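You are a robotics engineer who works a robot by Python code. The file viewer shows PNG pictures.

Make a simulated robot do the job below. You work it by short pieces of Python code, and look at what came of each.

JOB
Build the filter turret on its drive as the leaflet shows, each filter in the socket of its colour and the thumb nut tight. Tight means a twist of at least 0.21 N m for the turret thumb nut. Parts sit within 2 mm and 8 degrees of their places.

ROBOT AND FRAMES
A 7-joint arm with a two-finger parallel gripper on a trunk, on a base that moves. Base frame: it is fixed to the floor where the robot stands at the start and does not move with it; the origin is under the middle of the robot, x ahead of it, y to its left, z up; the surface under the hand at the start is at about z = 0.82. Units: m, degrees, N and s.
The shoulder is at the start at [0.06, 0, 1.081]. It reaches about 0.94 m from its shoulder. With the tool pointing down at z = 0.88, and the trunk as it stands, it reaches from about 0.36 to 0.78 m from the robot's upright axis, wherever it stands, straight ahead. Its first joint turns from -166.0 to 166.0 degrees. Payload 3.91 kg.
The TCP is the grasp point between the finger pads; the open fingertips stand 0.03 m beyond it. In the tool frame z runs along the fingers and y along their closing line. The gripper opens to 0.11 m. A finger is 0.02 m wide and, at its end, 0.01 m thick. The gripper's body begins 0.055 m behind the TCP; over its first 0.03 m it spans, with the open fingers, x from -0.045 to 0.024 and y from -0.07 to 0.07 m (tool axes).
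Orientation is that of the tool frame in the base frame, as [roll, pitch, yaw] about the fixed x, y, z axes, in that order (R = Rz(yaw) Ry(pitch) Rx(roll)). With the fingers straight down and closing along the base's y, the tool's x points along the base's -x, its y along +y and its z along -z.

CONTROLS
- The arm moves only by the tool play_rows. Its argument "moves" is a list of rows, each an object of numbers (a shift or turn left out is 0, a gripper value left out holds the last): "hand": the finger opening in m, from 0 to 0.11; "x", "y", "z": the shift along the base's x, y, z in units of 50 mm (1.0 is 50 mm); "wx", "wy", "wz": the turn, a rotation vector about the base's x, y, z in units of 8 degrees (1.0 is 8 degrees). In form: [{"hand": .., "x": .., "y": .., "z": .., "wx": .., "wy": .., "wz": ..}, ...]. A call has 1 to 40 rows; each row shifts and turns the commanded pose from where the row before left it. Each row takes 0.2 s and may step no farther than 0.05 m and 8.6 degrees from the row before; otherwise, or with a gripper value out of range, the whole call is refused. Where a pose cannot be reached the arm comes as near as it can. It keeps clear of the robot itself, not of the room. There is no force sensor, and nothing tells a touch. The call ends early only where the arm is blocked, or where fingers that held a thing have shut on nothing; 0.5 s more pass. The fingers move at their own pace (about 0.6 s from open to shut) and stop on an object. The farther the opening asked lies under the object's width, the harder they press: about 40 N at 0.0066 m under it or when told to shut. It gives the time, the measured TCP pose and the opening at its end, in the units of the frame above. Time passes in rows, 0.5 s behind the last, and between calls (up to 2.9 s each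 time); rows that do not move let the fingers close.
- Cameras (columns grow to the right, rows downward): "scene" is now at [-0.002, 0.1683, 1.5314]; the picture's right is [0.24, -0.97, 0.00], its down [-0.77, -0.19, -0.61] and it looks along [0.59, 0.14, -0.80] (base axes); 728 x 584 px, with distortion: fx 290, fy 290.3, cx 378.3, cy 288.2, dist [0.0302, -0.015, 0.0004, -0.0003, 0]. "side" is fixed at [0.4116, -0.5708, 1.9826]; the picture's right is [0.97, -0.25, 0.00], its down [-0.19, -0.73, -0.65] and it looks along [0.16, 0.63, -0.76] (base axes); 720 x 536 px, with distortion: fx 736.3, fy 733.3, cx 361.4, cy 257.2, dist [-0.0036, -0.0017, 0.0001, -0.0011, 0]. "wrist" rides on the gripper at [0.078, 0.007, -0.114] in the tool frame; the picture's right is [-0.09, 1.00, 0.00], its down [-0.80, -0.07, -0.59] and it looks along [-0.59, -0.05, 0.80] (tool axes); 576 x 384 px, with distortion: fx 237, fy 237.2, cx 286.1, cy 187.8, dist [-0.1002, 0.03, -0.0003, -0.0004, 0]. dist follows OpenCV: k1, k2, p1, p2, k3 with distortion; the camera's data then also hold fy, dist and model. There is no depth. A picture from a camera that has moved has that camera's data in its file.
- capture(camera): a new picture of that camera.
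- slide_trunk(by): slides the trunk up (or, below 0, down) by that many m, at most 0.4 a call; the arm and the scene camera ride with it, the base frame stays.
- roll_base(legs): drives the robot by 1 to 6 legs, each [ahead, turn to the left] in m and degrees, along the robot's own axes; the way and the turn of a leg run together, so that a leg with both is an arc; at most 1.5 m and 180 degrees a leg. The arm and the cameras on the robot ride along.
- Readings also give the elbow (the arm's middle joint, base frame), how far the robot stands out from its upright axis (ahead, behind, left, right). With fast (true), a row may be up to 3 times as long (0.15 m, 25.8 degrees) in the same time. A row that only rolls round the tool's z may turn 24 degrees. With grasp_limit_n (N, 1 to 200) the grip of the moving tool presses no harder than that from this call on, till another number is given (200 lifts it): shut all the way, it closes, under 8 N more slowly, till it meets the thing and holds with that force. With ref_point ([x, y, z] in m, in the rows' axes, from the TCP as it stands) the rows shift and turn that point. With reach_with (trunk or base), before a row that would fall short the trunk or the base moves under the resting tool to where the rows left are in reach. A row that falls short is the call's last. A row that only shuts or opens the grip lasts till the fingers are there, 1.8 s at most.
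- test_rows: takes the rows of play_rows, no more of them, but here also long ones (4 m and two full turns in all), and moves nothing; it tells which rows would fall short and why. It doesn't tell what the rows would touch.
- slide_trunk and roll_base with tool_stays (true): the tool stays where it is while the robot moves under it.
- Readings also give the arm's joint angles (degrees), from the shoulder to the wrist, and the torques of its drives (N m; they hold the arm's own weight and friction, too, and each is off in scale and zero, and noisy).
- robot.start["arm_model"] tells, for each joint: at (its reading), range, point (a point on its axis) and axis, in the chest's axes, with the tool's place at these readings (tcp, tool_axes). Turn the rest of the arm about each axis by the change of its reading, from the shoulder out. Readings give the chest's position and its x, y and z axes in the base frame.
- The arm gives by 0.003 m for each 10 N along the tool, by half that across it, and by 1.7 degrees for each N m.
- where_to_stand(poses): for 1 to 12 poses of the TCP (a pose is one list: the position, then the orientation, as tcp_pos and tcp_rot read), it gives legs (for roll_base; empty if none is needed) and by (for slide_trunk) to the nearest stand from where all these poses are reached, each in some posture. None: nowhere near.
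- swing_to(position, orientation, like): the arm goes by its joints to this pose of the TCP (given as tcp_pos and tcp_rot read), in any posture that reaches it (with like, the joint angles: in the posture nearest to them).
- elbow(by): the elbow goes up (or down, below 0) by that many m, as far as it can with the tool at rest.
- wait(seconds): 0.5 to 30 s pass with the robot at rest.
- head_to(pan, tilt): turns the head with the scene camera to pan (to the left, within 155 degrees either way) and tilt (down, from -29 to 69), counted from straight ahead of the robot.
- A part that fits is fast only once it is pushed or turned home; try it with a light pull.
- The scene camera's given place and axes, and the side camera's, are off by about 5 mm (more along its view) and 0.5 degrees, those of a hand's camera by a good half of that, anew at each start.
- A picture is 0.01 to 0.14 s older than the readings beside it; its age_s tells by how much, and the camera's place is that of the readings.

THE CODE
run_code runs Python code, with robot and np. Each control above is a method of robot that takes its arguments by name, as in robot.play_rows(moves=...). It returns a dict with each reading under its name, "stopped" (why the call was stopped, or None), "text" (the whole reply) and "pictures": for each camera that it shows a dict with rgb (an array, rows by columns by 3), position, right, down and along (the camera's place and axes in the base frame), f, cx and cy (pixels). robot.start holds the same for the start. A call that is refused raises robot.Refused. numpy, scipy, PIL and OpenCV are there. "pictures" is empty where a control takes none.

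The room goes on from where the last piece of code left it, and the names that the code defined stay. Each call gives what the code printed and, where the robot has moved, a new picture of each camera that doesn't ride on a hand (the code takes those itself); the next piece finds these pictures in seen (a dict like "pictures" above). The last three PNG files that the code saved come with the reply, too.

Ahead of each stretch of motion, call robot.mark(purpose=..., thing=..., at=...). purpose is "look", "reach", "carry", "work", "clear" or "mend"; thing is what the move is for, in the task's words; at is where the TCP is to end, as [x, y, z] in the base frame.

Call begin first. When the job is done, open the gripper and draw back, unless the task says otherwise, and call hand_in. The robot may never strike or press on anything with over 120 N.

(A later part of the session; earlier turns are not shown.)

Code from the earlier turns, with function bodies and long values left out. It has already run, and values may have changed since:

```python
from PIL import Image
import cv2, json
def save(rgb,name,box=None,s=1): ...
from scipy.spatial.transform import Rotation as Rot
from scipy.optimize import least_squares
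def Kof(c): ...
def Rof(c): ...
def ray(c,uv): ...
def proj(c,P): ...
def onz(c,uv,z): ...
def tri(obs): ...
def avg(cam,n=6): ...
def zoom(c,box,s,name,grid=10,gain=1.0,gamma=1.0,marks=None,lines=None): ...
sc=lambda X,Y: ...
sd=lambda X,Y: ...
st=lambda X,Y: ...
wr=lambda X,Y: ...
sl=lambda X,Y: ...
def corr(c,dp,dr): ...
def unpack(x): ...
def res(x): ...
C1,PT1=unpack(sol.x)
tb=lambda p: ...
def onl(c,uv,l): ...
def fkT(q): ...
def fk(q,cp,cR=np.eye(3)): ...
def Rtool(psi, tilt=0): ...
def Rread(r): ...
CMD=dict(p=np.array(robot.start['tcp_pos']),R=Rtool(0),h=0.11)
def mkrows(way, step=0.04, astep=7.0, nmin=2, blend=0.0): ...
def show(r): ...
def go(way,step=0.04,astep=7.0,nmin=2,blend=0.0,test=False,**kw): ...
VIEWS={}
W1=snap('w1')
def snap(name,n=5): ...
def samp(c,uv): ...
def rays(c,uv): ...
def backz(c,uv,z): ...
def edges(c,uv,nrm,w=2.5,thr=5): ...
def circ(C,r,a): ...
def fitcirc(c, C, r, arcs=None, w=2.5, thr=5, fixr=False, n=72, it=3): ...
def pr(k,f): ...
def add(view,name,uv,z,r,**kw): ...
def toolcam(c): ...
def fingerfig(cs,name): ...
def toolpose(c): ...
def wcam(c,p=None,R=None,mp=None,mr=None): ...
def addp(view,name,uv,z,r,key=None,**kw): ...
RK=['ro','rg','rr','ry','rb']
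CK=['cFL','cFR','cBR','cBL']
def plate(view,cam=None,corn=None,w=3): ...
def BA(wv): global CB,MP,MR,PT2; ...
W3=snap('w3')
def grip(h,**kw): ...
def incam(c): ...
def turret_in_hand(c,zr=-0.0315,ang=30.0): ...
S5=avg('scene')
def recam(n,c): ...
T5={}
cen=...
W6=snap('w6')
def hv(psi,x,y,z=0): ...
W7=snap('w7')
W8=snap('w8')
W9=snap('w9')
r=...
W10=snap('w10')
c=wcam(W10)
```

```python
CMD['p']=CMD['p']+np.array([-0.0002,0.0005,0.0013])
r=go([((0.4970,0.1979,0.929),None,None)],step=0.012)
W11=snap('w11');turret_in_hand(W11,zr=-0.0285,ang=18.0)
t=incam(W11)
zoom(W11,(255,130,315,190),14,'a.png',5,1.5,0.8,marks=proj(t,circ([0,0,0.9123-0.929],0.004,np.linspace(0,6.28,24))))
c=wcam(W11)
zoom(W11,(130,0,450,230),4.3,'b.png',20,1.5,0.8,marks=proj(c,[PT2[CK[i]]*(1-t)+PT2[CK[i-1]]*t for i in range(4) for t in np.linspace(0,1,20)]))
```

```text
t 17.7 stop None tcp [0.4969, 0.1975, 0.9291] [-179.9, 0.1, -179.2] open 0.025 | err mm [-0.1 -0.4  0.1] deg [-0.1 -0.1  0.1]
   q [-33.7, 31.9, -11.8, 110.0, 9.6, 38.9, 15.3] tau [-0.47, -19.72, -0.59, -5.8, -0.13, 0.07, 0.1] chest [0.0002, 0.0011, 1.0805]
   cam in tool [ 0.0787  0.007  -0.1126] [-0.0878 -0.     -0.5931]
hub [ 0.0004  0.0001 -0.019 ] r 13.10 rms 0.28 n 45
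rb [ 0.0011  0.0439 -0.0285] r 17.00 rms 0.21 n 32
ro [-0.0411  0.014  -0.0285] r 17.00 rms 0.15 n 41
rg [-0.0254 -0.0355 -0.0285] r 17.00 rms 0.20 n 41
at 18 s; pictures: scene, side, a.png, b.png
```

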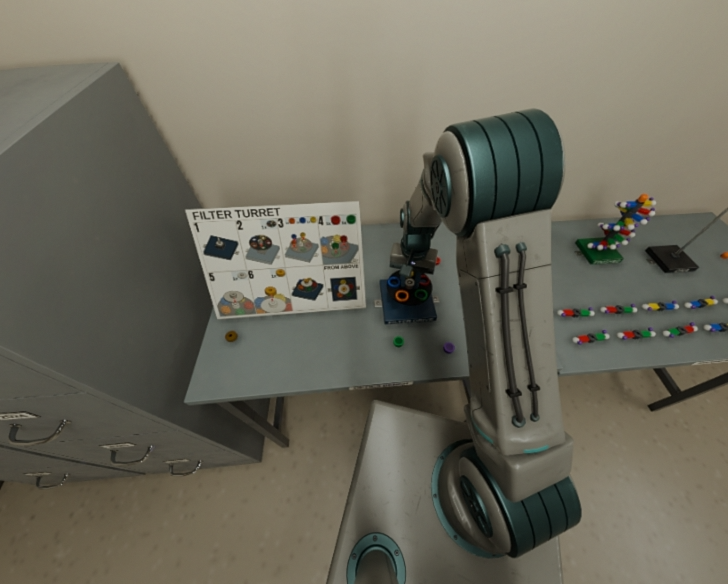

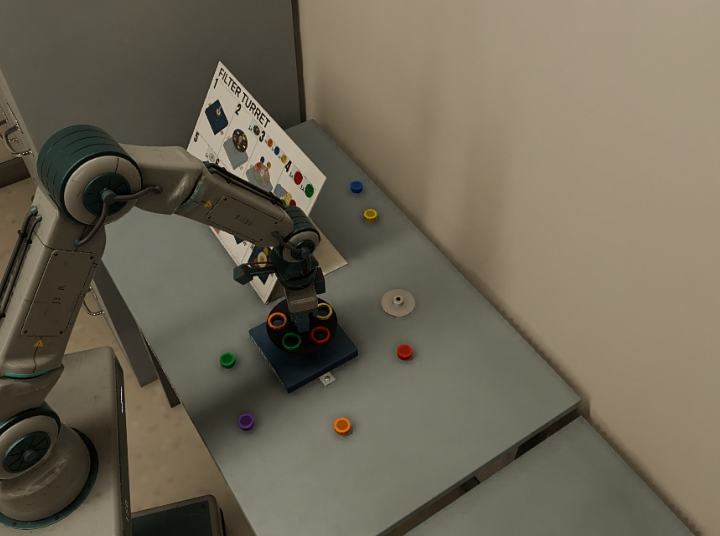

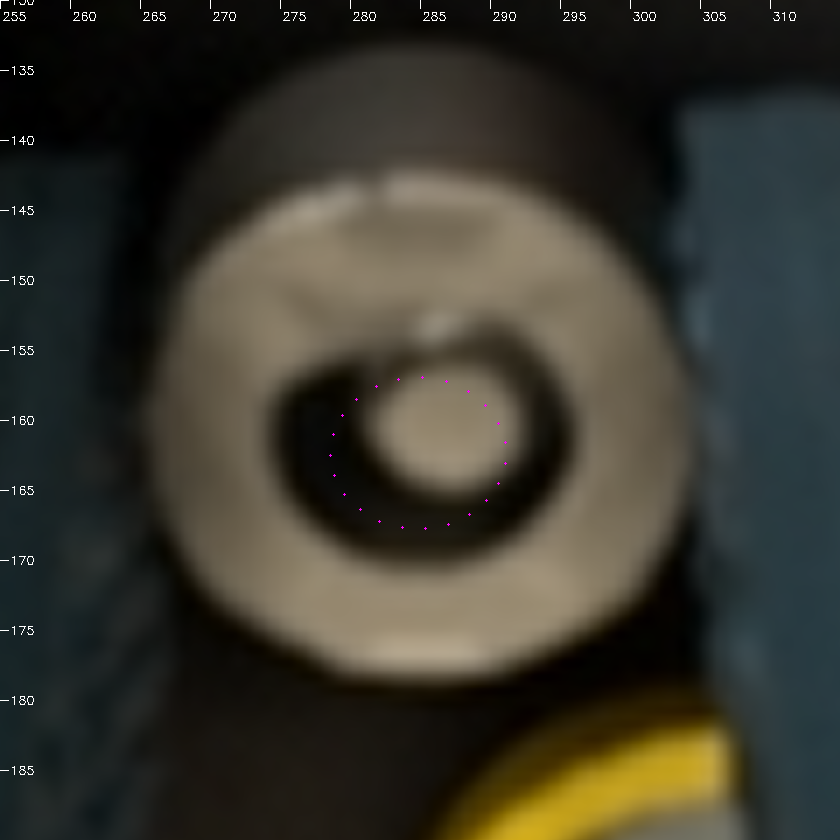

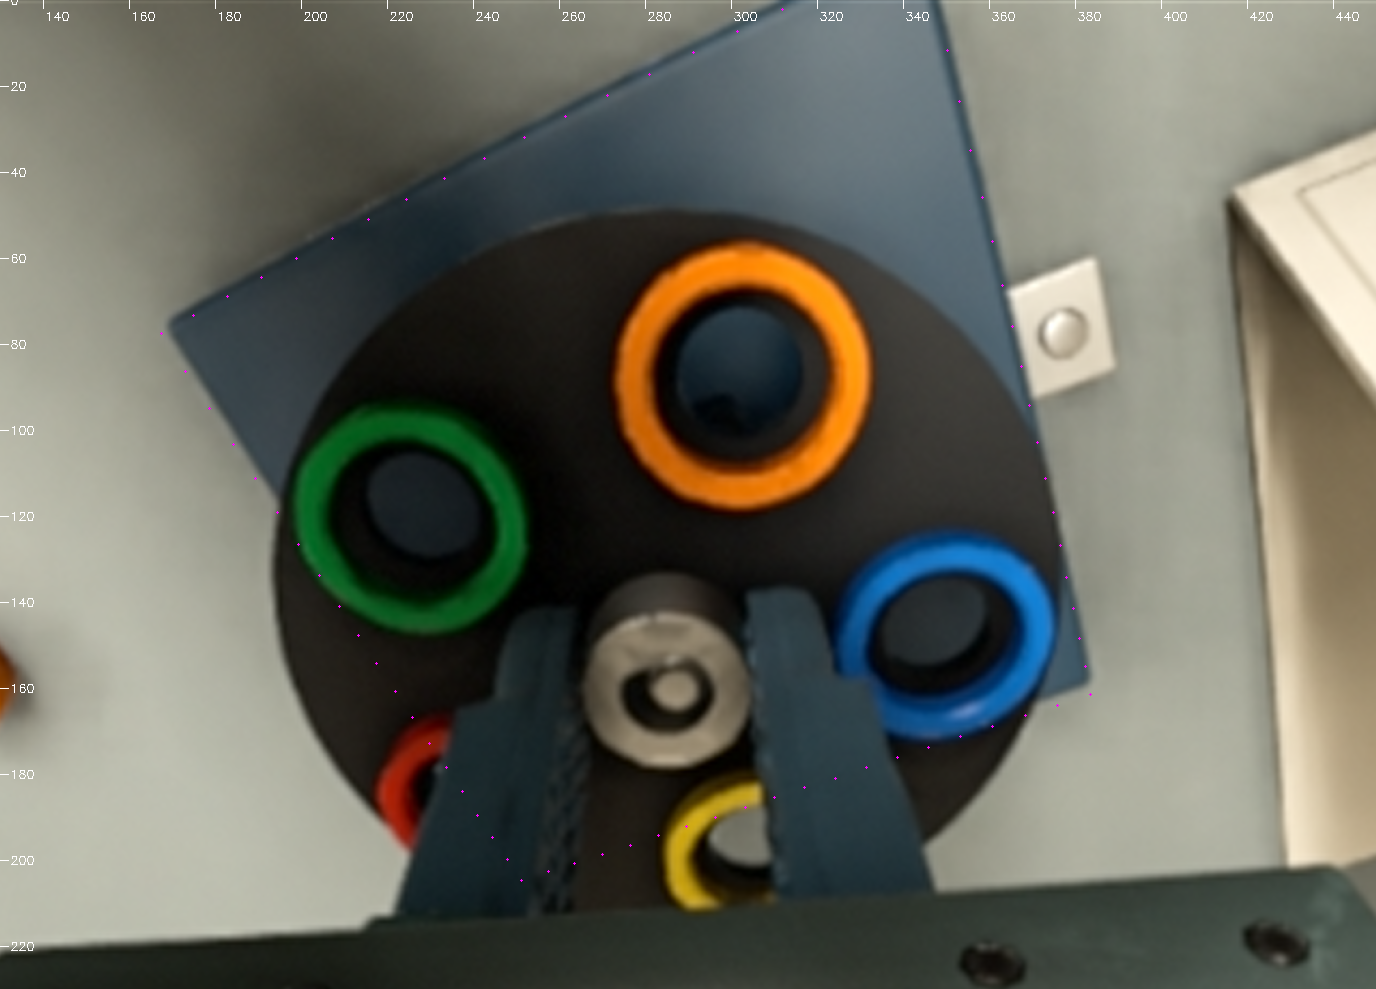

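```python
def sq_edges(c,cen,yaw,half,rng,w=4):
    # rng: per side (front,right,back,left) ranges along the side, -1..1 anticlockwise
    out=[]
    for i,rs in enumerate(rng):
        a=np.radians(yaw+180+90*i);n=np.array([np.cos(a),np.sin(a),0]);u=np.array([-n[1],n[0],0])
        for lo,hi in rs:
            P=cen+half*n+half*np.arange(lo,hi,0.04)[:,None]*u;uv=proj(c,P);tg=proj(c,P+u*.001)-uv;nr=np.c_[tg[:,1],-tg[:,0]];nr/=np.linalg.norm(nr,axis=1)[:,None]
            E=edges(c,uv,nr,w,3)
            if len(E): out.append((i,E))
    return out
def sq_fit(c,Es,x0,half=None):
    def f(x):
        z=x[3] if half else x0[3];h=half if half else x[4];r=[]
        for i,E in Es:
            a=np.radians(x[2]+180+90*i);r+=list(((backz(c,E,z)[:,:2]-x[:2])@[np.cos(a),np.sin(a)]-h)*1000)
        return np.array(r)
    s=least_squares(f,x0,loss='soft_l1',f_scale=0.3,x_scale=[.001,.001,1,.001,.001]);s=least_squares(f,s.x,loss='cauchy',f_scale=0.2,x_scale=[.001,.001,1,.001,.001]);return s.x,np.median(np.abs(f(s.x)))
RNG=dict(w1=[[(-.9,.9)],[(-.9,-.15),(.2,.9)],[(-.9,.45)],[(-.9,-.15),(.2,.9)]],w10=[[(-.5,.9)],[(-.9,-.55)],[],[(.2,.85)]],w11=[[(-.5,.9)],[(-.9,-.45)],[(.86,.97)],[(-.95,-.15),(.2,.8)]])
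for v in RNG:
    c=wcam(VIEWS[v]);Es=sq_edges(c,np.array([0.497,0.1985,0.839]),18.8,0.075,RNG[v])
    print(v,toolpose(VIEWS[v])[0],[len(e) for i,e in Es])
    for z in (0.836,0.838,0.84): print('  ',sq_fit(c,Es,[0.497,0.198,18.8,z,0.075]))
c=wcam(W11)
for z in (0.909,0.911,0.913): pr('tip',fitcirc(c,onz(c,(286.6,160.5),z),0.0034,w=1.5))
print(tri([(wcam(W1),(391.2,79.6)),(wcam(W10),(365.7,70.9)),(wcam(W11),(377.2,77.4))]))
t=incam(W11);pr('hole',fitcirc(t,[0,0,-0.019],0.0069,arcs=[(-95,130)],w=1.5))
for z in (-0.02,-0.018,-0.016): pr('tip',fitcirc(t,onz(t,(286.6,160.5),z),0.0034,w=1.5))
```

```text
w1 [0.5003 0.1567 1.    ] [45, 18, 18, 34, 19, 18]
   (array([ 0.4986,  0.1984, 18.8629,  3.8254,  0.0755]), np.float64(0.12686915622407702))
   (array([ 0.498 ,  0.1981, 18.863 ,  0.838 ,  0.075 ]), np.float64(0.1260674376770063))
   (array([ 0.4975,  0.1977, 18.8631,  0.8405,  0.0744]), np.float64(0.12526829350008317))
w10 [0.497  0.1985 0.9595] [35, 9, 17]
   (array([ 0.497 ,  0.1983, 19.1221,  0.8359,  0.0754]), np.float64(0.07448996543882314))
   (array([ 0.4963,  0.1983, 19.1224,  0.838 ,  0.0747]), np.float64(0.07399651458735168))
   (array([ 0.4957,  0.1984, 19.1226,  1.8383,  0.0741]), np.float64(0.07348998470699253))
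w11 [0.4965 0.1972 0.9287] [35, 12, 3, 20, 16]
   (array([ 0.4969,  0.1984, 18.858 ,  0.8359,  0.0755]), np.float64(0.11366007735270911))
   (array([ 0.4962,  0.1985, 18.858 ,  0.8389,  0.0748]), np.float64(0.1125613836855735))
   (array([ 0.4954,  0.1985, 18.858 ,  0.84  ,  0.0741]), np.float64(0.11144347780028124))
tip [0.4971 0.1986 0.909 ] r 3.18 rms 0.18 n 72
tip [0.4959 0.1987 0.911 ] r 3.13 rms 0.18 n 72
tip [0.4947 0.1988 0.913 ] r 3.09 rms 0.18 n 72
(array([0.47  , 0.283 , 0.8151]), [array([-0. , -0.7]), array([0.5, 0.3]), array([-0.3,  0.6])])
hole [ 0.0006  0.0001 -0.019 ] r 7.06 rms 0.11 n 46
tip [ 0.0007  0.0014 -0.02  ] r 3.19 rms 0.19 n 72
tip [-0.0005  0.0015 -0.018 ] r 3.14 rms 0.19 n 72
tip [-0.0016  0.0016 -0.016 ] r 3.09 rms 0.19 n 72
at 18 s; pictures: none, as the robot has not moved
```

```python
b=CMD['p']+[-0.0006,0.0013,0]
r=go([((b[0],b[1],0.927),None,None),((b[0],b[1],0.9045),None,None)],step=0.005)
W12=snap('w12');turret_in_hand(W12,zr=-0.0285,ang=18.0)
zoom(W12,(130,0,450,230),4.3,'b.png',20,1.5,0.8)
```

```text
t 19.3 stop None tcp [0.4953, 0.1988, 0.909] [-179.9, 0.2, -179.1] open 0.025 | err mm [-1.1 -0.4  4.5] deg [-0.1 -0.2  0.2]
   q [-33.3, 34.3, -11.0, 110.3, 10.2, 36.2, 15.0] tau [-0.04, -14.99, 0.1, -4.27, 0.07, -0.22, 0.07] chest [-0.0001, -0.0008, 1.0802]
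   cam in tool [ 0.0761  0.0073 -0.1114] [-0.0895 -0.     -0.5921]
hub [ 0.0002  0.0002 -0.019 ] r 13.10 rms 0.22 n 40
rb [ 0.0012  0.044  -0.0285] r 17.00 rms 0.21 n 32
ro [-0.041   0.014  -0.0285] r 17.00 rms 0.15 n 41
rg [-0.0254 -0.0354 -0.0285] r 17.00 rms 0.14 n 41
at 19 s; pictures: scene, side, b.png
```

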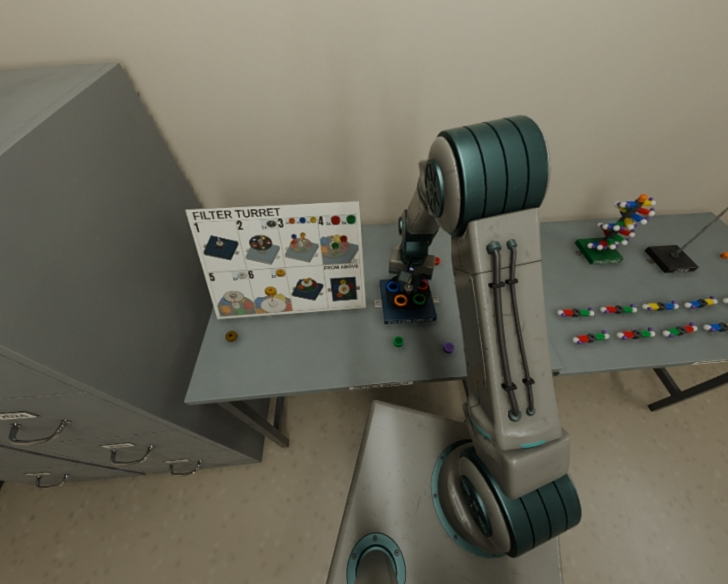

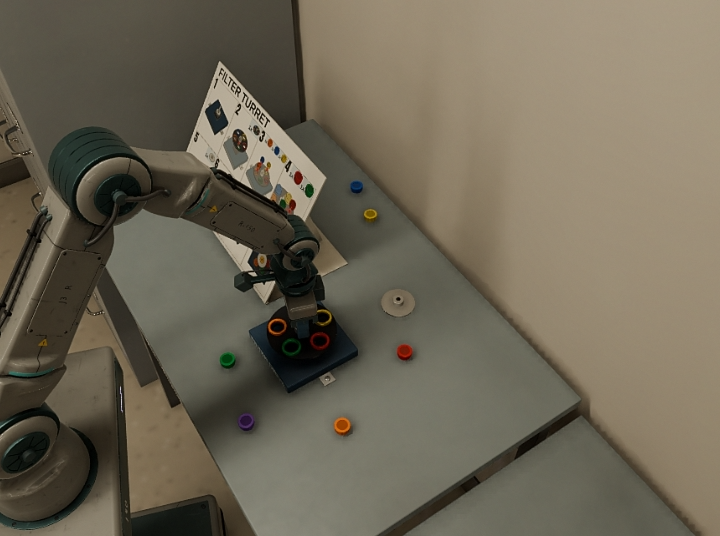

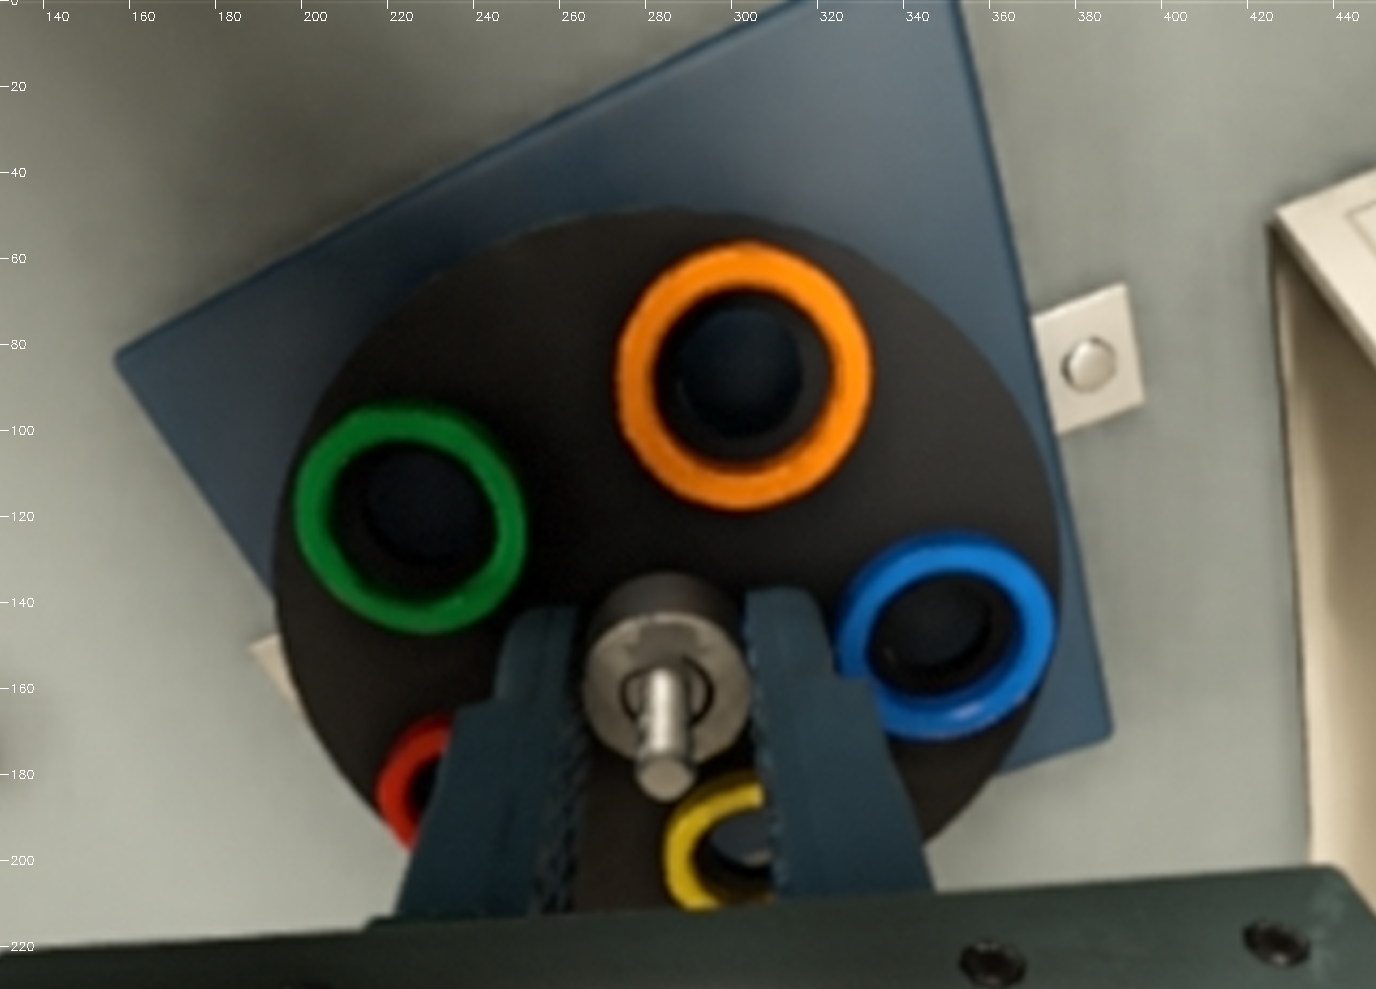

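```python
def stud_rel(c,uv=(284.5,181),x=0.0005):
    t=incam(c);d=ray(t,uv);p=t['position']+d*(x-t['position'][0])/d[0]
    f=fitcirc(t,p,0.0036,w=2,arcs=[(-80,80)],fixr=True);d=f['C']-t['position'];return t['position']+d*(x-t['position'][0])/d[0]
def plate_rel(c,z=-0.0705,yaw=18.1):
    t=incam(c);Es=sq_edges(t,np.array([0.0005,0,z]),yaw,0.075,[[(-.4,.9)],[(-.9,-.2)],[(.65,.95)],[(-.95,-.15),(.2,.75)]]);return sq_fit(t,Es,[0,0,yaw,z,0.075],half=0.075)
print(stud_rel(W12),plate_rel(W12))
robot.mark(purpose='work',thing='filter turret',at=[b[0],b[1],0.908])
r=go([((b[0],b[1],0.901),None,None)],step=0.004)
W13=snap('w13');turret_in_hand(W13,zr=-0.0285,ang=18.0);print(stud_rel(W13),plate_rel(W13))
Image.fromarray(np.hstack([zoom(c,(255,130,315,195),12,None,5,1.5,0.8) for c in (W12,W13)])).save('a.png')
```

```text
[ 0.0005 -0.      0.0025] (array([ 0.001 , -0.0003, 18.0443, -0.0701,  0.075 ]), np.float64(0.05685202633367442))
t 20.0 stop None tcp [0.4952, 0.1988, 0.909] [-179.9, 0.3, -179.0] open 0.025 | err mm [-1.2 -0.4  8. ] deg [-0.1 -0.3  0.3]
   q [-33.3, 34.3, -11.0, 110.3, 10.2, 36.1, 15.0] tau [-0.01, -11.88, 0.56, -3.28, 0.09, -0.45, 0.09] chest [-0.0005, -0.001, 1.0801]
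   cam in tool [ 0.076   0.0073 -0.1114] [-0.0902 -0.0002 -0.5918]
hub [ 0.0002  0.0002 -0.019 ] r 13.10 rms 0.20 n 38
rb [ 0.0012  0.044  -0.0285] r 17.00 rms 0.22 n 32
ro [-0.041   0.0141 -0.0285] r 17.00 rms 0.16 n 41
rg [-0.0254 -0.0354 -0.0285] r 17.00 rms 0.15 n 41
[ 0.0005 -0.      0.0026] (array([ 0.0009, -0.0003, 17.9999, -0.0701,  0.075 ]), np.float64(0.08702030160205598))
at 20 s; pictures: scene, side, a.png
```

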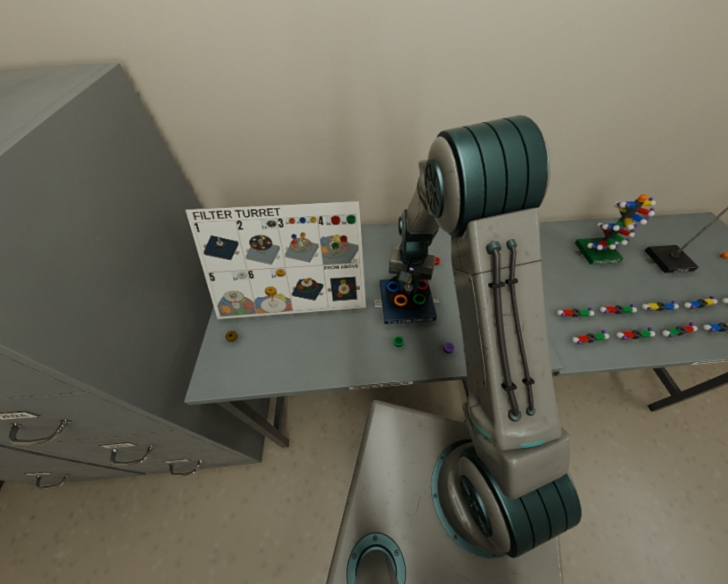

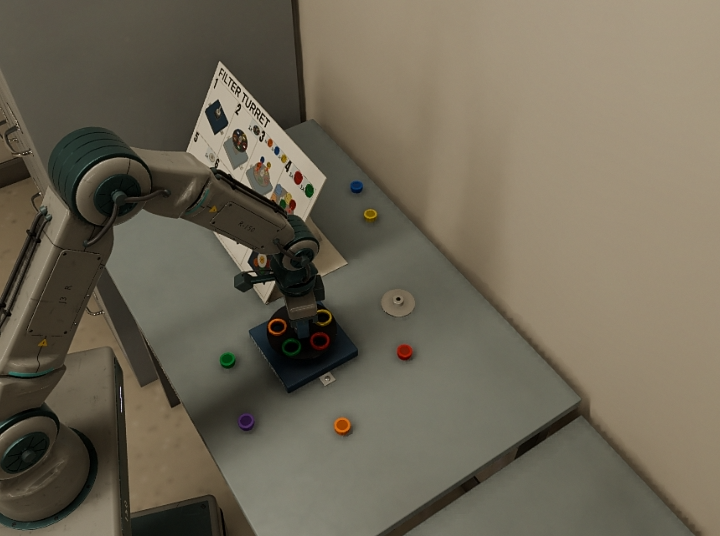

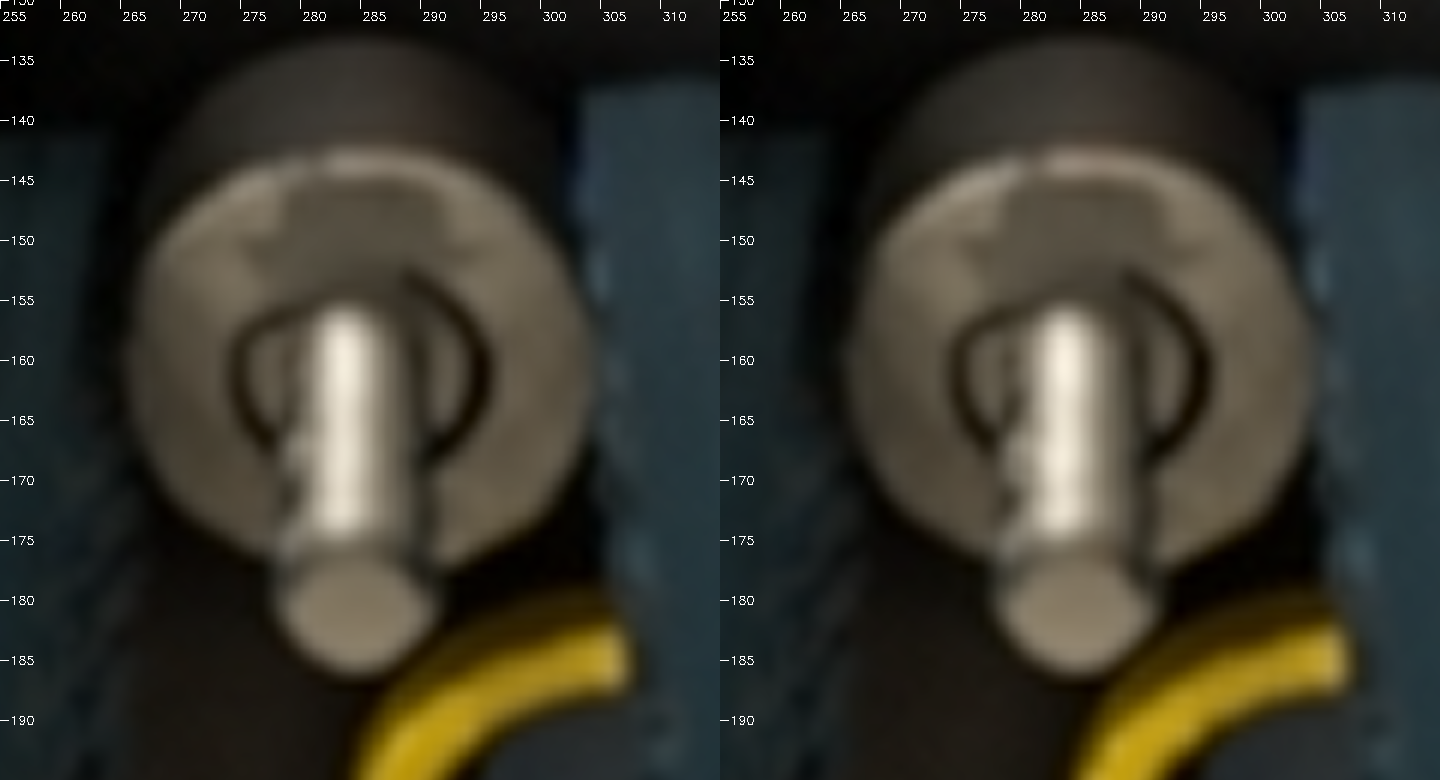

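```python
r=go([((b[0],b[1],0.9105),None,None)],step=0.006)
W14=snap('w14');turret_in_hand(W14,zr=-0.0285,ang=18.0);print(stud_rel(W14,(284.5,180)),plate_rel(W14))
```

```text
t 21.0 stop None tcp [0.496, 0.1996, 0.9092] [-179.8, 0.0, -179.1] open 0.025 | err mm [-0.4  0.4 -1.3] deg [-0.2 -0.   0.2]
   q [-33.3, 34.2, -11.0, 110.2, 10.1, 36.6, 15.2] tau [-0.48, -20.6, -0.69, -7.61, 0.06, -0.47, 0.08] chest [0.0004, -0.0006, 1.0798]
   cam in tool [ 0.0781  0.0059 -0.1136] [-0.087   0.0008 -0.591 ]
hub [ 0.0002  0.0002 -0.019 ] r 13.10 rms 0.20 n 38
rb [ 0.0012  0.044  -0.0285] r 17.00 rms 0.23 n 32
ro [-0.041   0.0141 -0.0285] r 17.00 rms 0.11 n 41
rg [-0.0254 -0.0354 -0.0285] r 17.00 rms 0.14 n 41
[ 0.0005 -0.0001  0.0017] (array([ 0.0011, -0.0001, 18.0071, -0.0708,  0.075 ]), np.float64(0.0931447840872568))
at 21 s; pictures: scene, side
```

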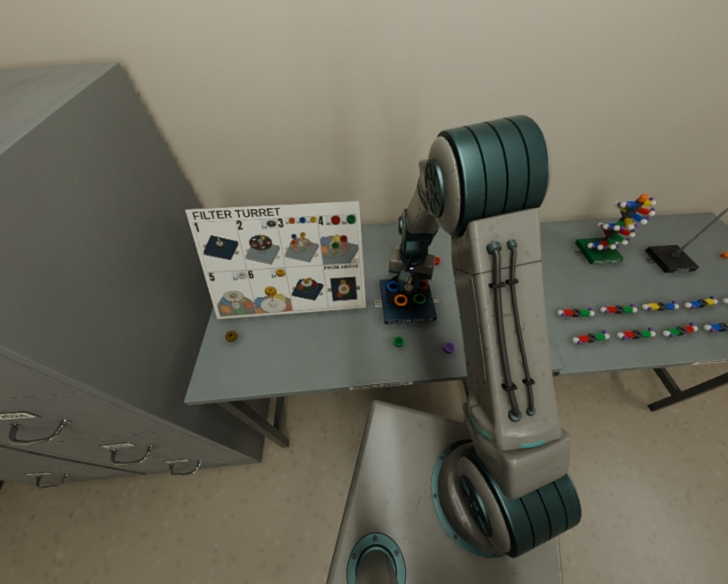

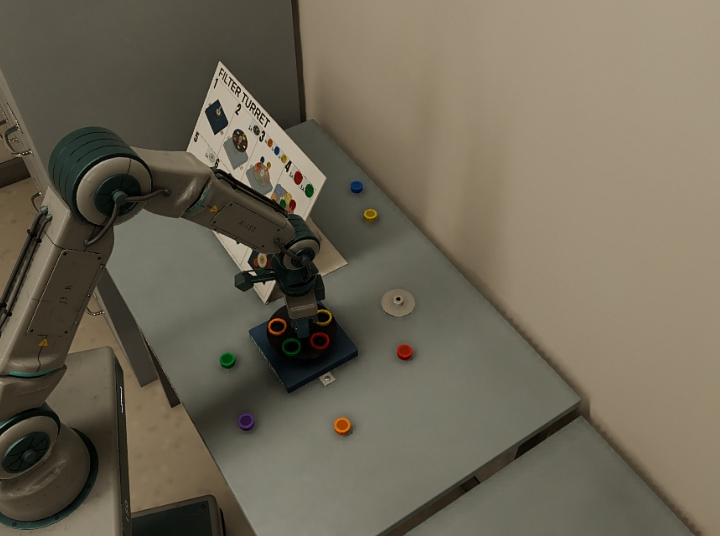

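```python
r=go([((b[0],b[1],0.9062),None,None)],step=0.006)
robot.mark(purpose='clear',thing='filter turret',at=[b[0],b[1],0.96])
r=grip(0.031)
robot.mark(purpose='reach',thing='orange filter',at=[0.5283,0.014,0.853])
r=go([((b[0],b[1],0.962),None,None),((0.503,0.16,0.965),None,0.042)],step=0.03,blend=0.5)
W15=snap('w15')
r=go([((0.522,0.04,0.945),None,None),((0.5283,0.014,0.885),None,None)],step=0.035,blend=0.8)
W16=snap('w16')
c=wcam(W15);DC=np.array([0.4964,0.1988,0.8795])
def sock(k,DC=DC,yaw=18.8): 
    a=np.radians(yaw+dict(ry=0,rb=72,ro=144,rg=216,rr=288)[k]);return DC+0.044*np.array([np.cos(a),np.sin(a),0])
for k in RK:
    try: pr(k,fitcirc(c,sock(k),0.017,arcs=[(-100,100)],fixr=True));print('   ',sock(k))
    except Exception as e: print(k,e)
zoom(W15,(130,0,450,230),4.3,'a.png',20,1.5,0.8)
c=wcam(W16)
for z in (0.831,0.833,0.835):
    pr('or',fitcirc(c,[0.5283,0.014,z],0.0139,arcs=[(-90,90)],w=4));pr('or_in',fitcirc(c,[0.5283,0.014,z],0.0097,w=2.5,thr=3))
zoom(W16,(240,90,330,180),10,'b.png',10,1.3,0.9)
```

```text
t 21.7 stop None tcp [0.4949, 0.1988, 0.9076] [-179.9, 0.1, -179.1] open 0.025 | err mm [-1.5 -0.4  1.4] deg [-0.1 -0.1  0.2]
   q [-33.3, 34.3, -11.0, 110.3, 10.2, 36.4, 15.1] tau [0.21, -17.5, -0.26, -5.94, 0.14, -0.76, 0.0] chest [-0.0, -0.0007, 1.0801]
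t 22.5 stop None tcp [0.4963, 0.1992, 0.906] [-179.9, 0.1, -179.1] open 0.0309 | err mm [-0.1  0.  -0.2] deg [-0.1 -0.1  0.2]
   q [-33.3, 34.6, -10.9, 110.3, 10.2, 36.0, 15.1] tau [-0.13, -19.11, -0.6, -5.07, -0.02, 0.02, 0.0] chest [0.0004, -0.0008, 1.0799]
t 24.0 stop None tcp [0.5036, 0.1594, 0.9631] [-180.0, 0.2, -179.0] open 0.042 | err mm [ 0.6 -0.6 -1.9] deg [ 0.  -0.2  0.3]
   q [-29.9, 27.4, -12.5, 110.6, 8.3, 42.6, 11.8] tau [-0.37, -17.58, -0.81, -5.97, -0.17, 0.17, 0.11] chest [0.0004, -0.0005, 1.08]
   cam in tool [ 0.0788  0.0076 -0.114 ] [-0.088   0.0004 -0.5908]
t 26.0 stop None tcp [0.5278, 0.0146, 0.885] [-180.0, 0.1, -179.1] open 0.042 | err mm [-0.5  0.6  0. ] deg [ 0.  -0.1  0.2]
   q [-10.1, 35.9, -10.4, 112.9, 11.4, 32.2, -8.9] tau [0.35, -18.57, -0.38, -5.12, 0.0, 0.2, 0.04] chest [0.0007, 0.0008, 1.0797]
   cam in tool [ 0.0785  0.0072 -0.1126] [-0.0893  0.0003 -0.5922]
ro [0.4542 0.2117 0.8795] r 17.00 rms 0.08 n 41
    [0.4544 0.2118 0.8795]
rg [0.4705 0.1626 0.8795] r 17.00 rms 0.09 n 41
    [0.471  0.1628 0.8795]
rr [0.5223 0.163  0.8795] r 17.00 rms 0.09 n 41
    [0.5228 0.1636 0.8795]
ry [0.5374 0.2122 0.8795] r 17.00 rms 0.11 n 18
    [0.5381 0.213  0.8795]
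rb [0.4958 0.2421 0.8795] r 17.00 rms 0.12 n 41
    [0.4958 0.2428 0.8795]
or [0.5289 0.0137 0.831 ] r 14.04 rms 0.08 n 37
or_in [0.5291 0.0138 0.831 ] r 9.94 rms 0.17 n 72
or [0.528  0.0138 0.833 ] r 13.87 rms 0.08 n 37
or_in [0.5281 0.0138 0.833 ] r 9.83 rms 0.17 n 72
or [0.527  0.0139 0.835 ] r 13.70 rms 0.08 n 37
or_in [0.5272 0.0139 0.835 ] r 9.71 rms 0.17 n 72
at 26 s; pictures: scene, side, a.png, b.png
```

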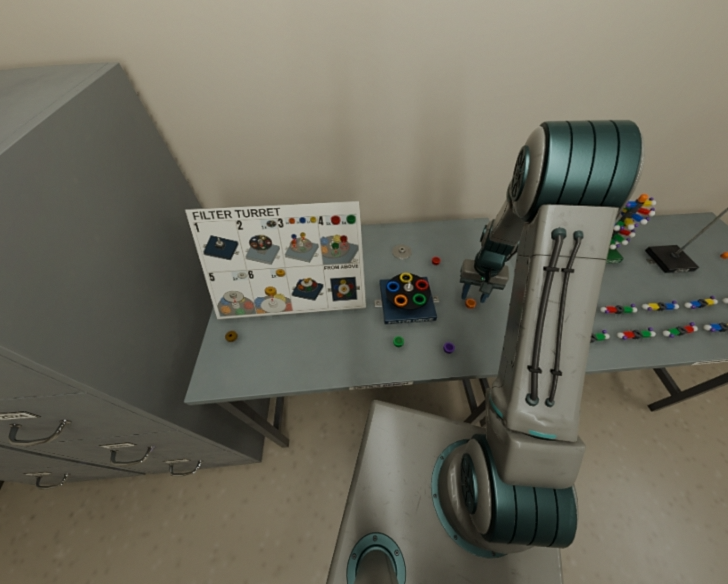

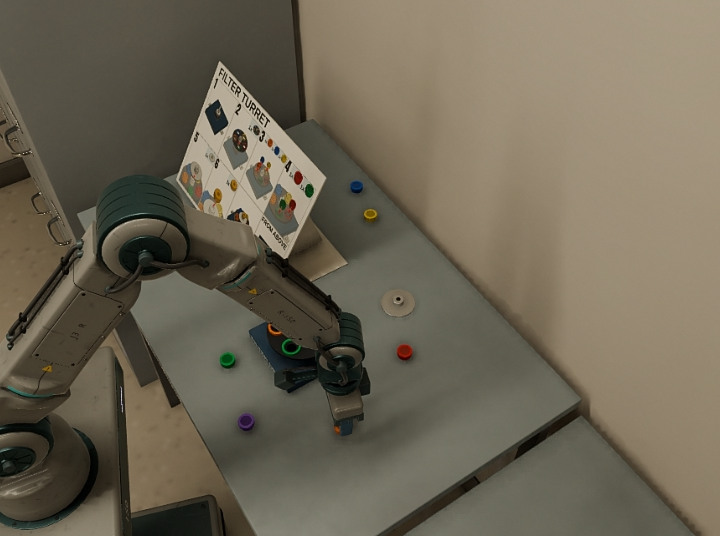

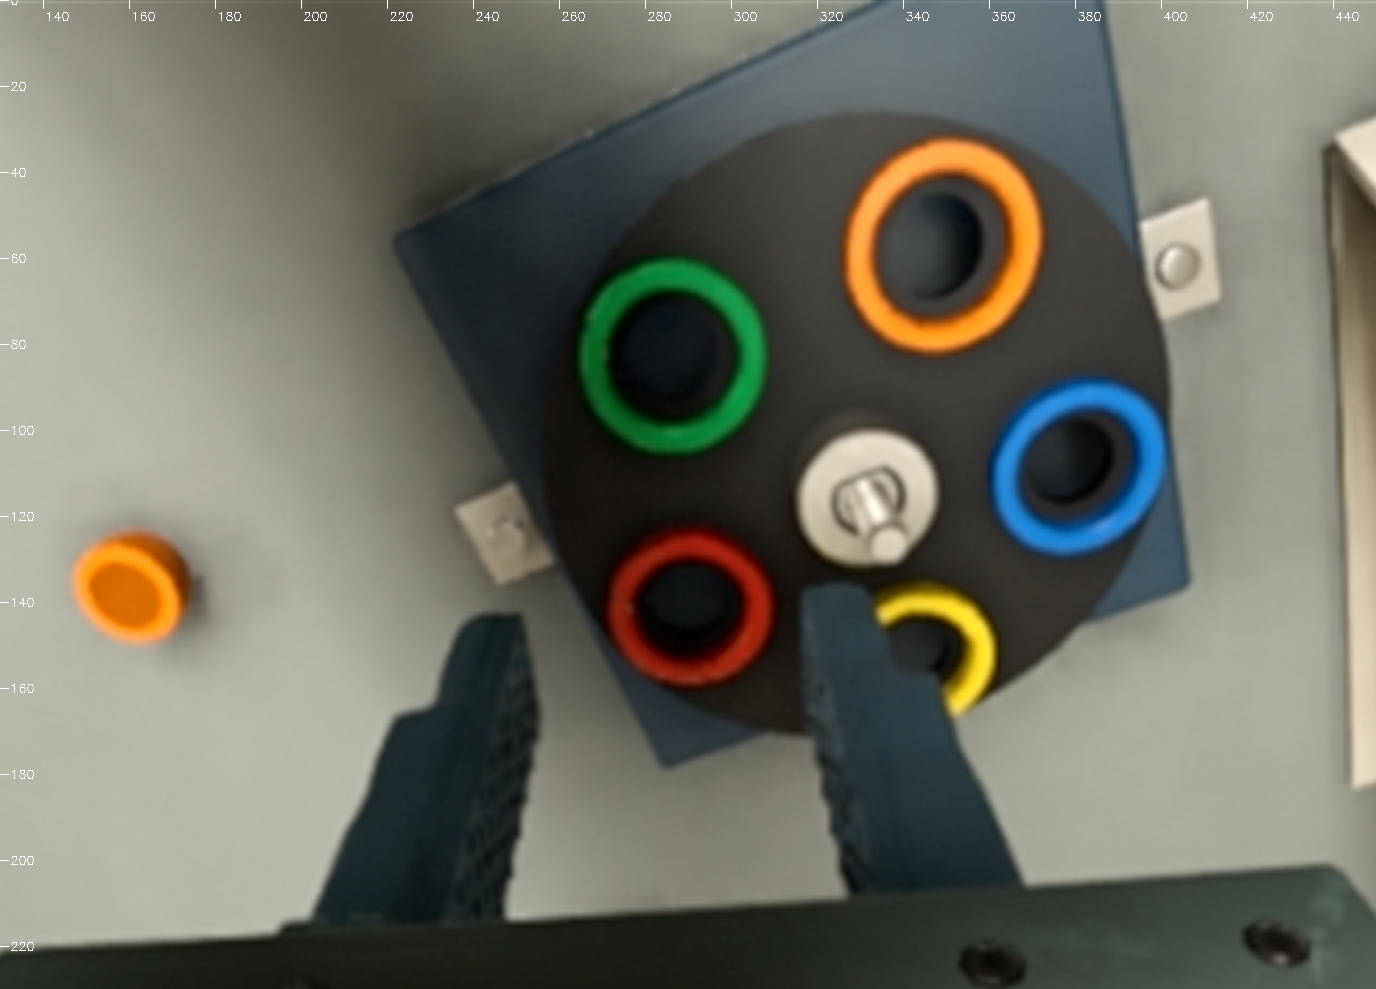

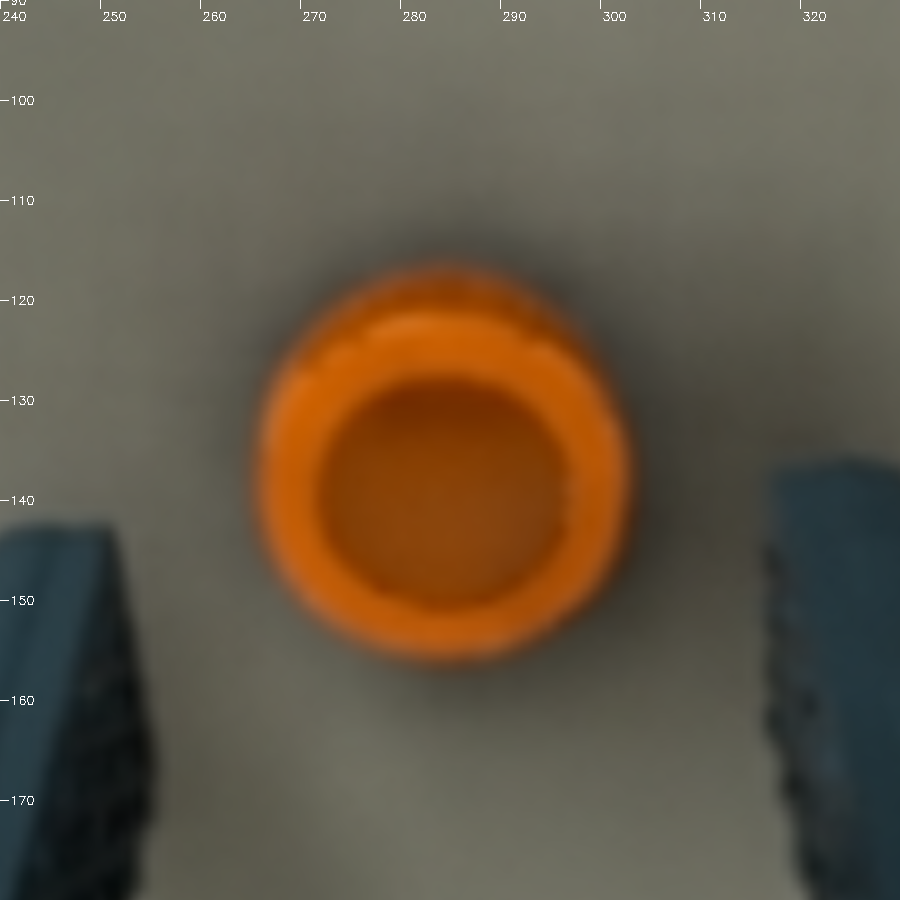

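```python
def near_z(c,C,r,z0,arcs,w=3):
    f=fitcirc(c,[C[0],C[1],z0],r,arcs=arcs,fixr=True,w=w);d=f['C']-c['position'];u=d[:2]/np.linalg.norm(d[:2])
    return c['position'][2]+d[2]*((np.array(C[:2])-c['position'][:2])@u)/(d[:2]@u),f['rms'],f['n']
ims=[];A=np.linspace(0,6.28,40)
for v,k in (('w16','orange'),('w15','orange'),('w2','red'),('w5','red'),('d0','orange'),('d0','yellow')):
    c=wcam(VIEWS[v]) if v[0]=='w' else CB[v]
    p=onz(c,proj(C1['D'],PT1[k])[0],0.833) if k=='yellow' else np.r_[PT1[k][:2],0.833]
    C=fitcirc(c,p,0.0139,arcs=[(-90,90)],fixr=True)['C'];print(v,k,C,near_z(c,C,0.014,0.825,[(130,180),(-180,-130)]),near_z(c,C,0.012,0.819,[(150,180),(-180,-150)]))
    u=proj(c,C-[0,0,.006])[0];h=dict(w16=26,w15=19,w2=24,w5=19,d0=13)[v]
    ims.append(cv2.resize(zoom(c,(u[0]-h,u[1]-h,u[0]+h,u[1]+h),240/h,None,0,1.5,0.8,marks=proj(c,np.vstack([circ(C,.014,A),circ(C-[0,0,.008],.014,A),circ(C-[0,0,.015],.012,A)]))),(480,480)))
Image.fromarray(np.vstack([np.hstack(ims[:3]),np.hstack(ims[3:])])).save('a.png')
c=wcam(W3);ims=[]
for k in('rg','ro','rb'):
    C=fitcirc(c,PT2[k],0.017,arcs=[(-100,100)],fixr=True)['C'];u=proj(c,C)[0];h=34
    pr('in',fitcirc(c,C,0.0125,arcs=[(95,180),(-180,-95)]));print(C)
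    print(near_z(c,C,0.009,0.822,[(95,180),(-180,-95)]),near_z(c,C,0.009,0.819,[(-85,85)]))
    ims.append(cv2.resize(zoom(c,(u[0]-h,u[1]-h,u[0]+h,u[1]+h),272/h,None,0,1.8,0.55,marks=proj(c,np.vstack([circ(C,.0125,A),circ(C-[0,0,.008],.009,A)]))),(544,544)))
Image.fromarray(np.hstack(ims)).save('b.png')
zoom(S5,(215,212,365,320),9,'c.png',0,1.3)
```

```text
w16 orange [0.5279 0.0138 0.833 ] (np.float64(0.8297040933342702), 0.3364749934372858, 12) (np.float64(0.817933521669381), 0.024695044932443545, 13)
w15 orange [0.5278 0.0133 0.833 ] (np.float64(0.8224335170121164), 0.25215906610948013, 18) (np.float64(0.8188568168850988), 0.03673396347094634, 13)
w2 red [0.6747 0.1324 0.833 ] (np.float64(0.8225527450224416), 0.19359766636135467, 17) (np.float64(0.8194874035898618), 0.053846002803910525, 13)
w5 red [0.6744 0.1331 0.833 ] (np.float64(0.8243771568308832), 0.17813689314594514, 19) (np.float64(0.8198941672580541), 0.0511608060262965, 13)
d0 orange [0.5282 0.0145 0.833 ] (np.float64(0.8324228894898953), 0.08692094223844807, 21) (np.float64(0.8284533858540803), 0.10869133834723776, 13)
Traceback (most recent call last):
  File "code27", line 3, in near_z
    f=fitcirc(c,[C[0],C[1],z0],r,arcs=arcs,fixr=True,w=w);d=f['C']-c['position'];u=d[:2]/np.linalg.norm(d[:2])
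  File "code12", line 30, in fitcirc
    E=edges(c,uv,nr,w if k==0 else min(w,1.5),thr);P=backz(c,E,C[2]);px=np.linalg.norm(C-c['position'])/c['f']
                                                     ~~~~~^^^^^^^^^^
  File "code12", line 10, in backz
    d=rays(c,uv)@Rof(c);return c['position']+d*((z-c['position'][2])/d[:,2])[:,None]
      ~~~~^^^^^^
  File "code12", line 7, in rays
    p=cv2.undistortPointsIter(np.array(uv,float).reshape(-1,1,2),Kof(c),np.array(c['dist'],float),None,None,(3,100,1e-9))[:,0]
      ~~~~~~~~~~~~~~~~~~~~~~~^^^^^^^^^^^^^^^^^^^^^^^^^^^^^^^^^^^^^^^^^^^^^^^^^^^^^^^^^^^^^^^^^^^^^^^^^^^^^^^^^^^^^^^^^^^^
cv2.error: OpenCV(4.12.0) /io/opencv/modules/calib3d/src/undistort.dispatch.cpp:347: error: (-215:Assertion failed) CV_IS_MAT(_src) && CV_IS_MAT(_dst) && (_src->rows == 1 || _src->cols == 1) && (_dst->rows == 1 || _dst->cols == 1) && _src->cols + _src->rows - 1 == _dst->rows + _dst->cols - 1 && (CV_MAT_TYPE(_src->type) == CV_32FC2 || CV_MAT_TYPE(_src->type) == CV_64FC2) && (CV_MAT_TYPE(_dst->type) == CV_32FC2 || CV_MAT_TYPE(_dst->type) == CV_64FC2) in function 'cvUndistortPointsInternal'
at 26 s; pictures: none, as the robot has not moved
```

```python
ims=[]
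for v,k in (('w16','orange'),('w15','orange'),('w2','red'),('w5','red'),('d0','orange'),('d0','yellow')):
    c=wcam(VIEWS[v]) if v[0]=='w' else CB[v]
    p=onz(c,proj(C1['D'],PT1[k])[0],0.833) if k=='yellow' else np.r_[PT1[k][:2],0.833]
    C=fitcirc(c,p,0.0139,arcs=[(-90,90)],fixr=True)['C']
    u=proj(c,C-[0,0,.006])[0];h=dict(w16=26,w15=19,w2=24,w5=19,d0=13)[v]
    ims.append(cv2.resize(zoom(c,(u[0]-h,u[1]-h,u[0]+h,u[1]+h),240/h,None,0,1.5,0.8,marks=proj(c,np.vstack([circ(C,.014,A),circ(C-[0,0,.008],.014,A),circ(C-[0,0,.015],.012,A)]))),(480,480)))
Image.fromarray(np.vstack([np.hstack(ims[:3]),np.hstack(ims[3:])])).save('a.png')
c=wcam(W3);ims=[]
for k in('rg','ro','rb'):
    C=fitcirc(c,PT2[k],0.017,arcs=[(-100,100)],fixr=True)['C'];u=proj(c,C)[0];h=34
    pr('in',fitcirc(c,C,0.0125,arcs=[(95,180),(-180,-95)]));print(C)
    ims.append(cv2.resize(zoom(c,(u[0]-h,u[1]-h,u[0]+h,u[1]+h),272/h,None,0,1.8,0.55,marks=proj(c,np.vstack([circ(C,.0125,A),circ(C-[0,0,.008],.009,A)]))),(544,544)))
Image.fromarray(np.hstack(ims)).save('b.png')
_=zoom(S5,(215,212,365,320),9,'c.png',0,1.3)
```

```text
in [ 0.7012 -0.0437  0.83  ] r 12.54 rms 0.11 n 35
[ 0.7021 -0.0437  0.83  ]
in [ 0.6592 -0.0141  0.83  ] r 12.49 rms 0.21 n 35
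[ 0.6596 -0.0139  0.83  ]
in [0.6742 0.0351 0.83  ] r 12.59 rms 0.16 n 33
[0.6748 0.0355 0.83  ]
at 26 s; pictures: a.png, b.png, c.png
```

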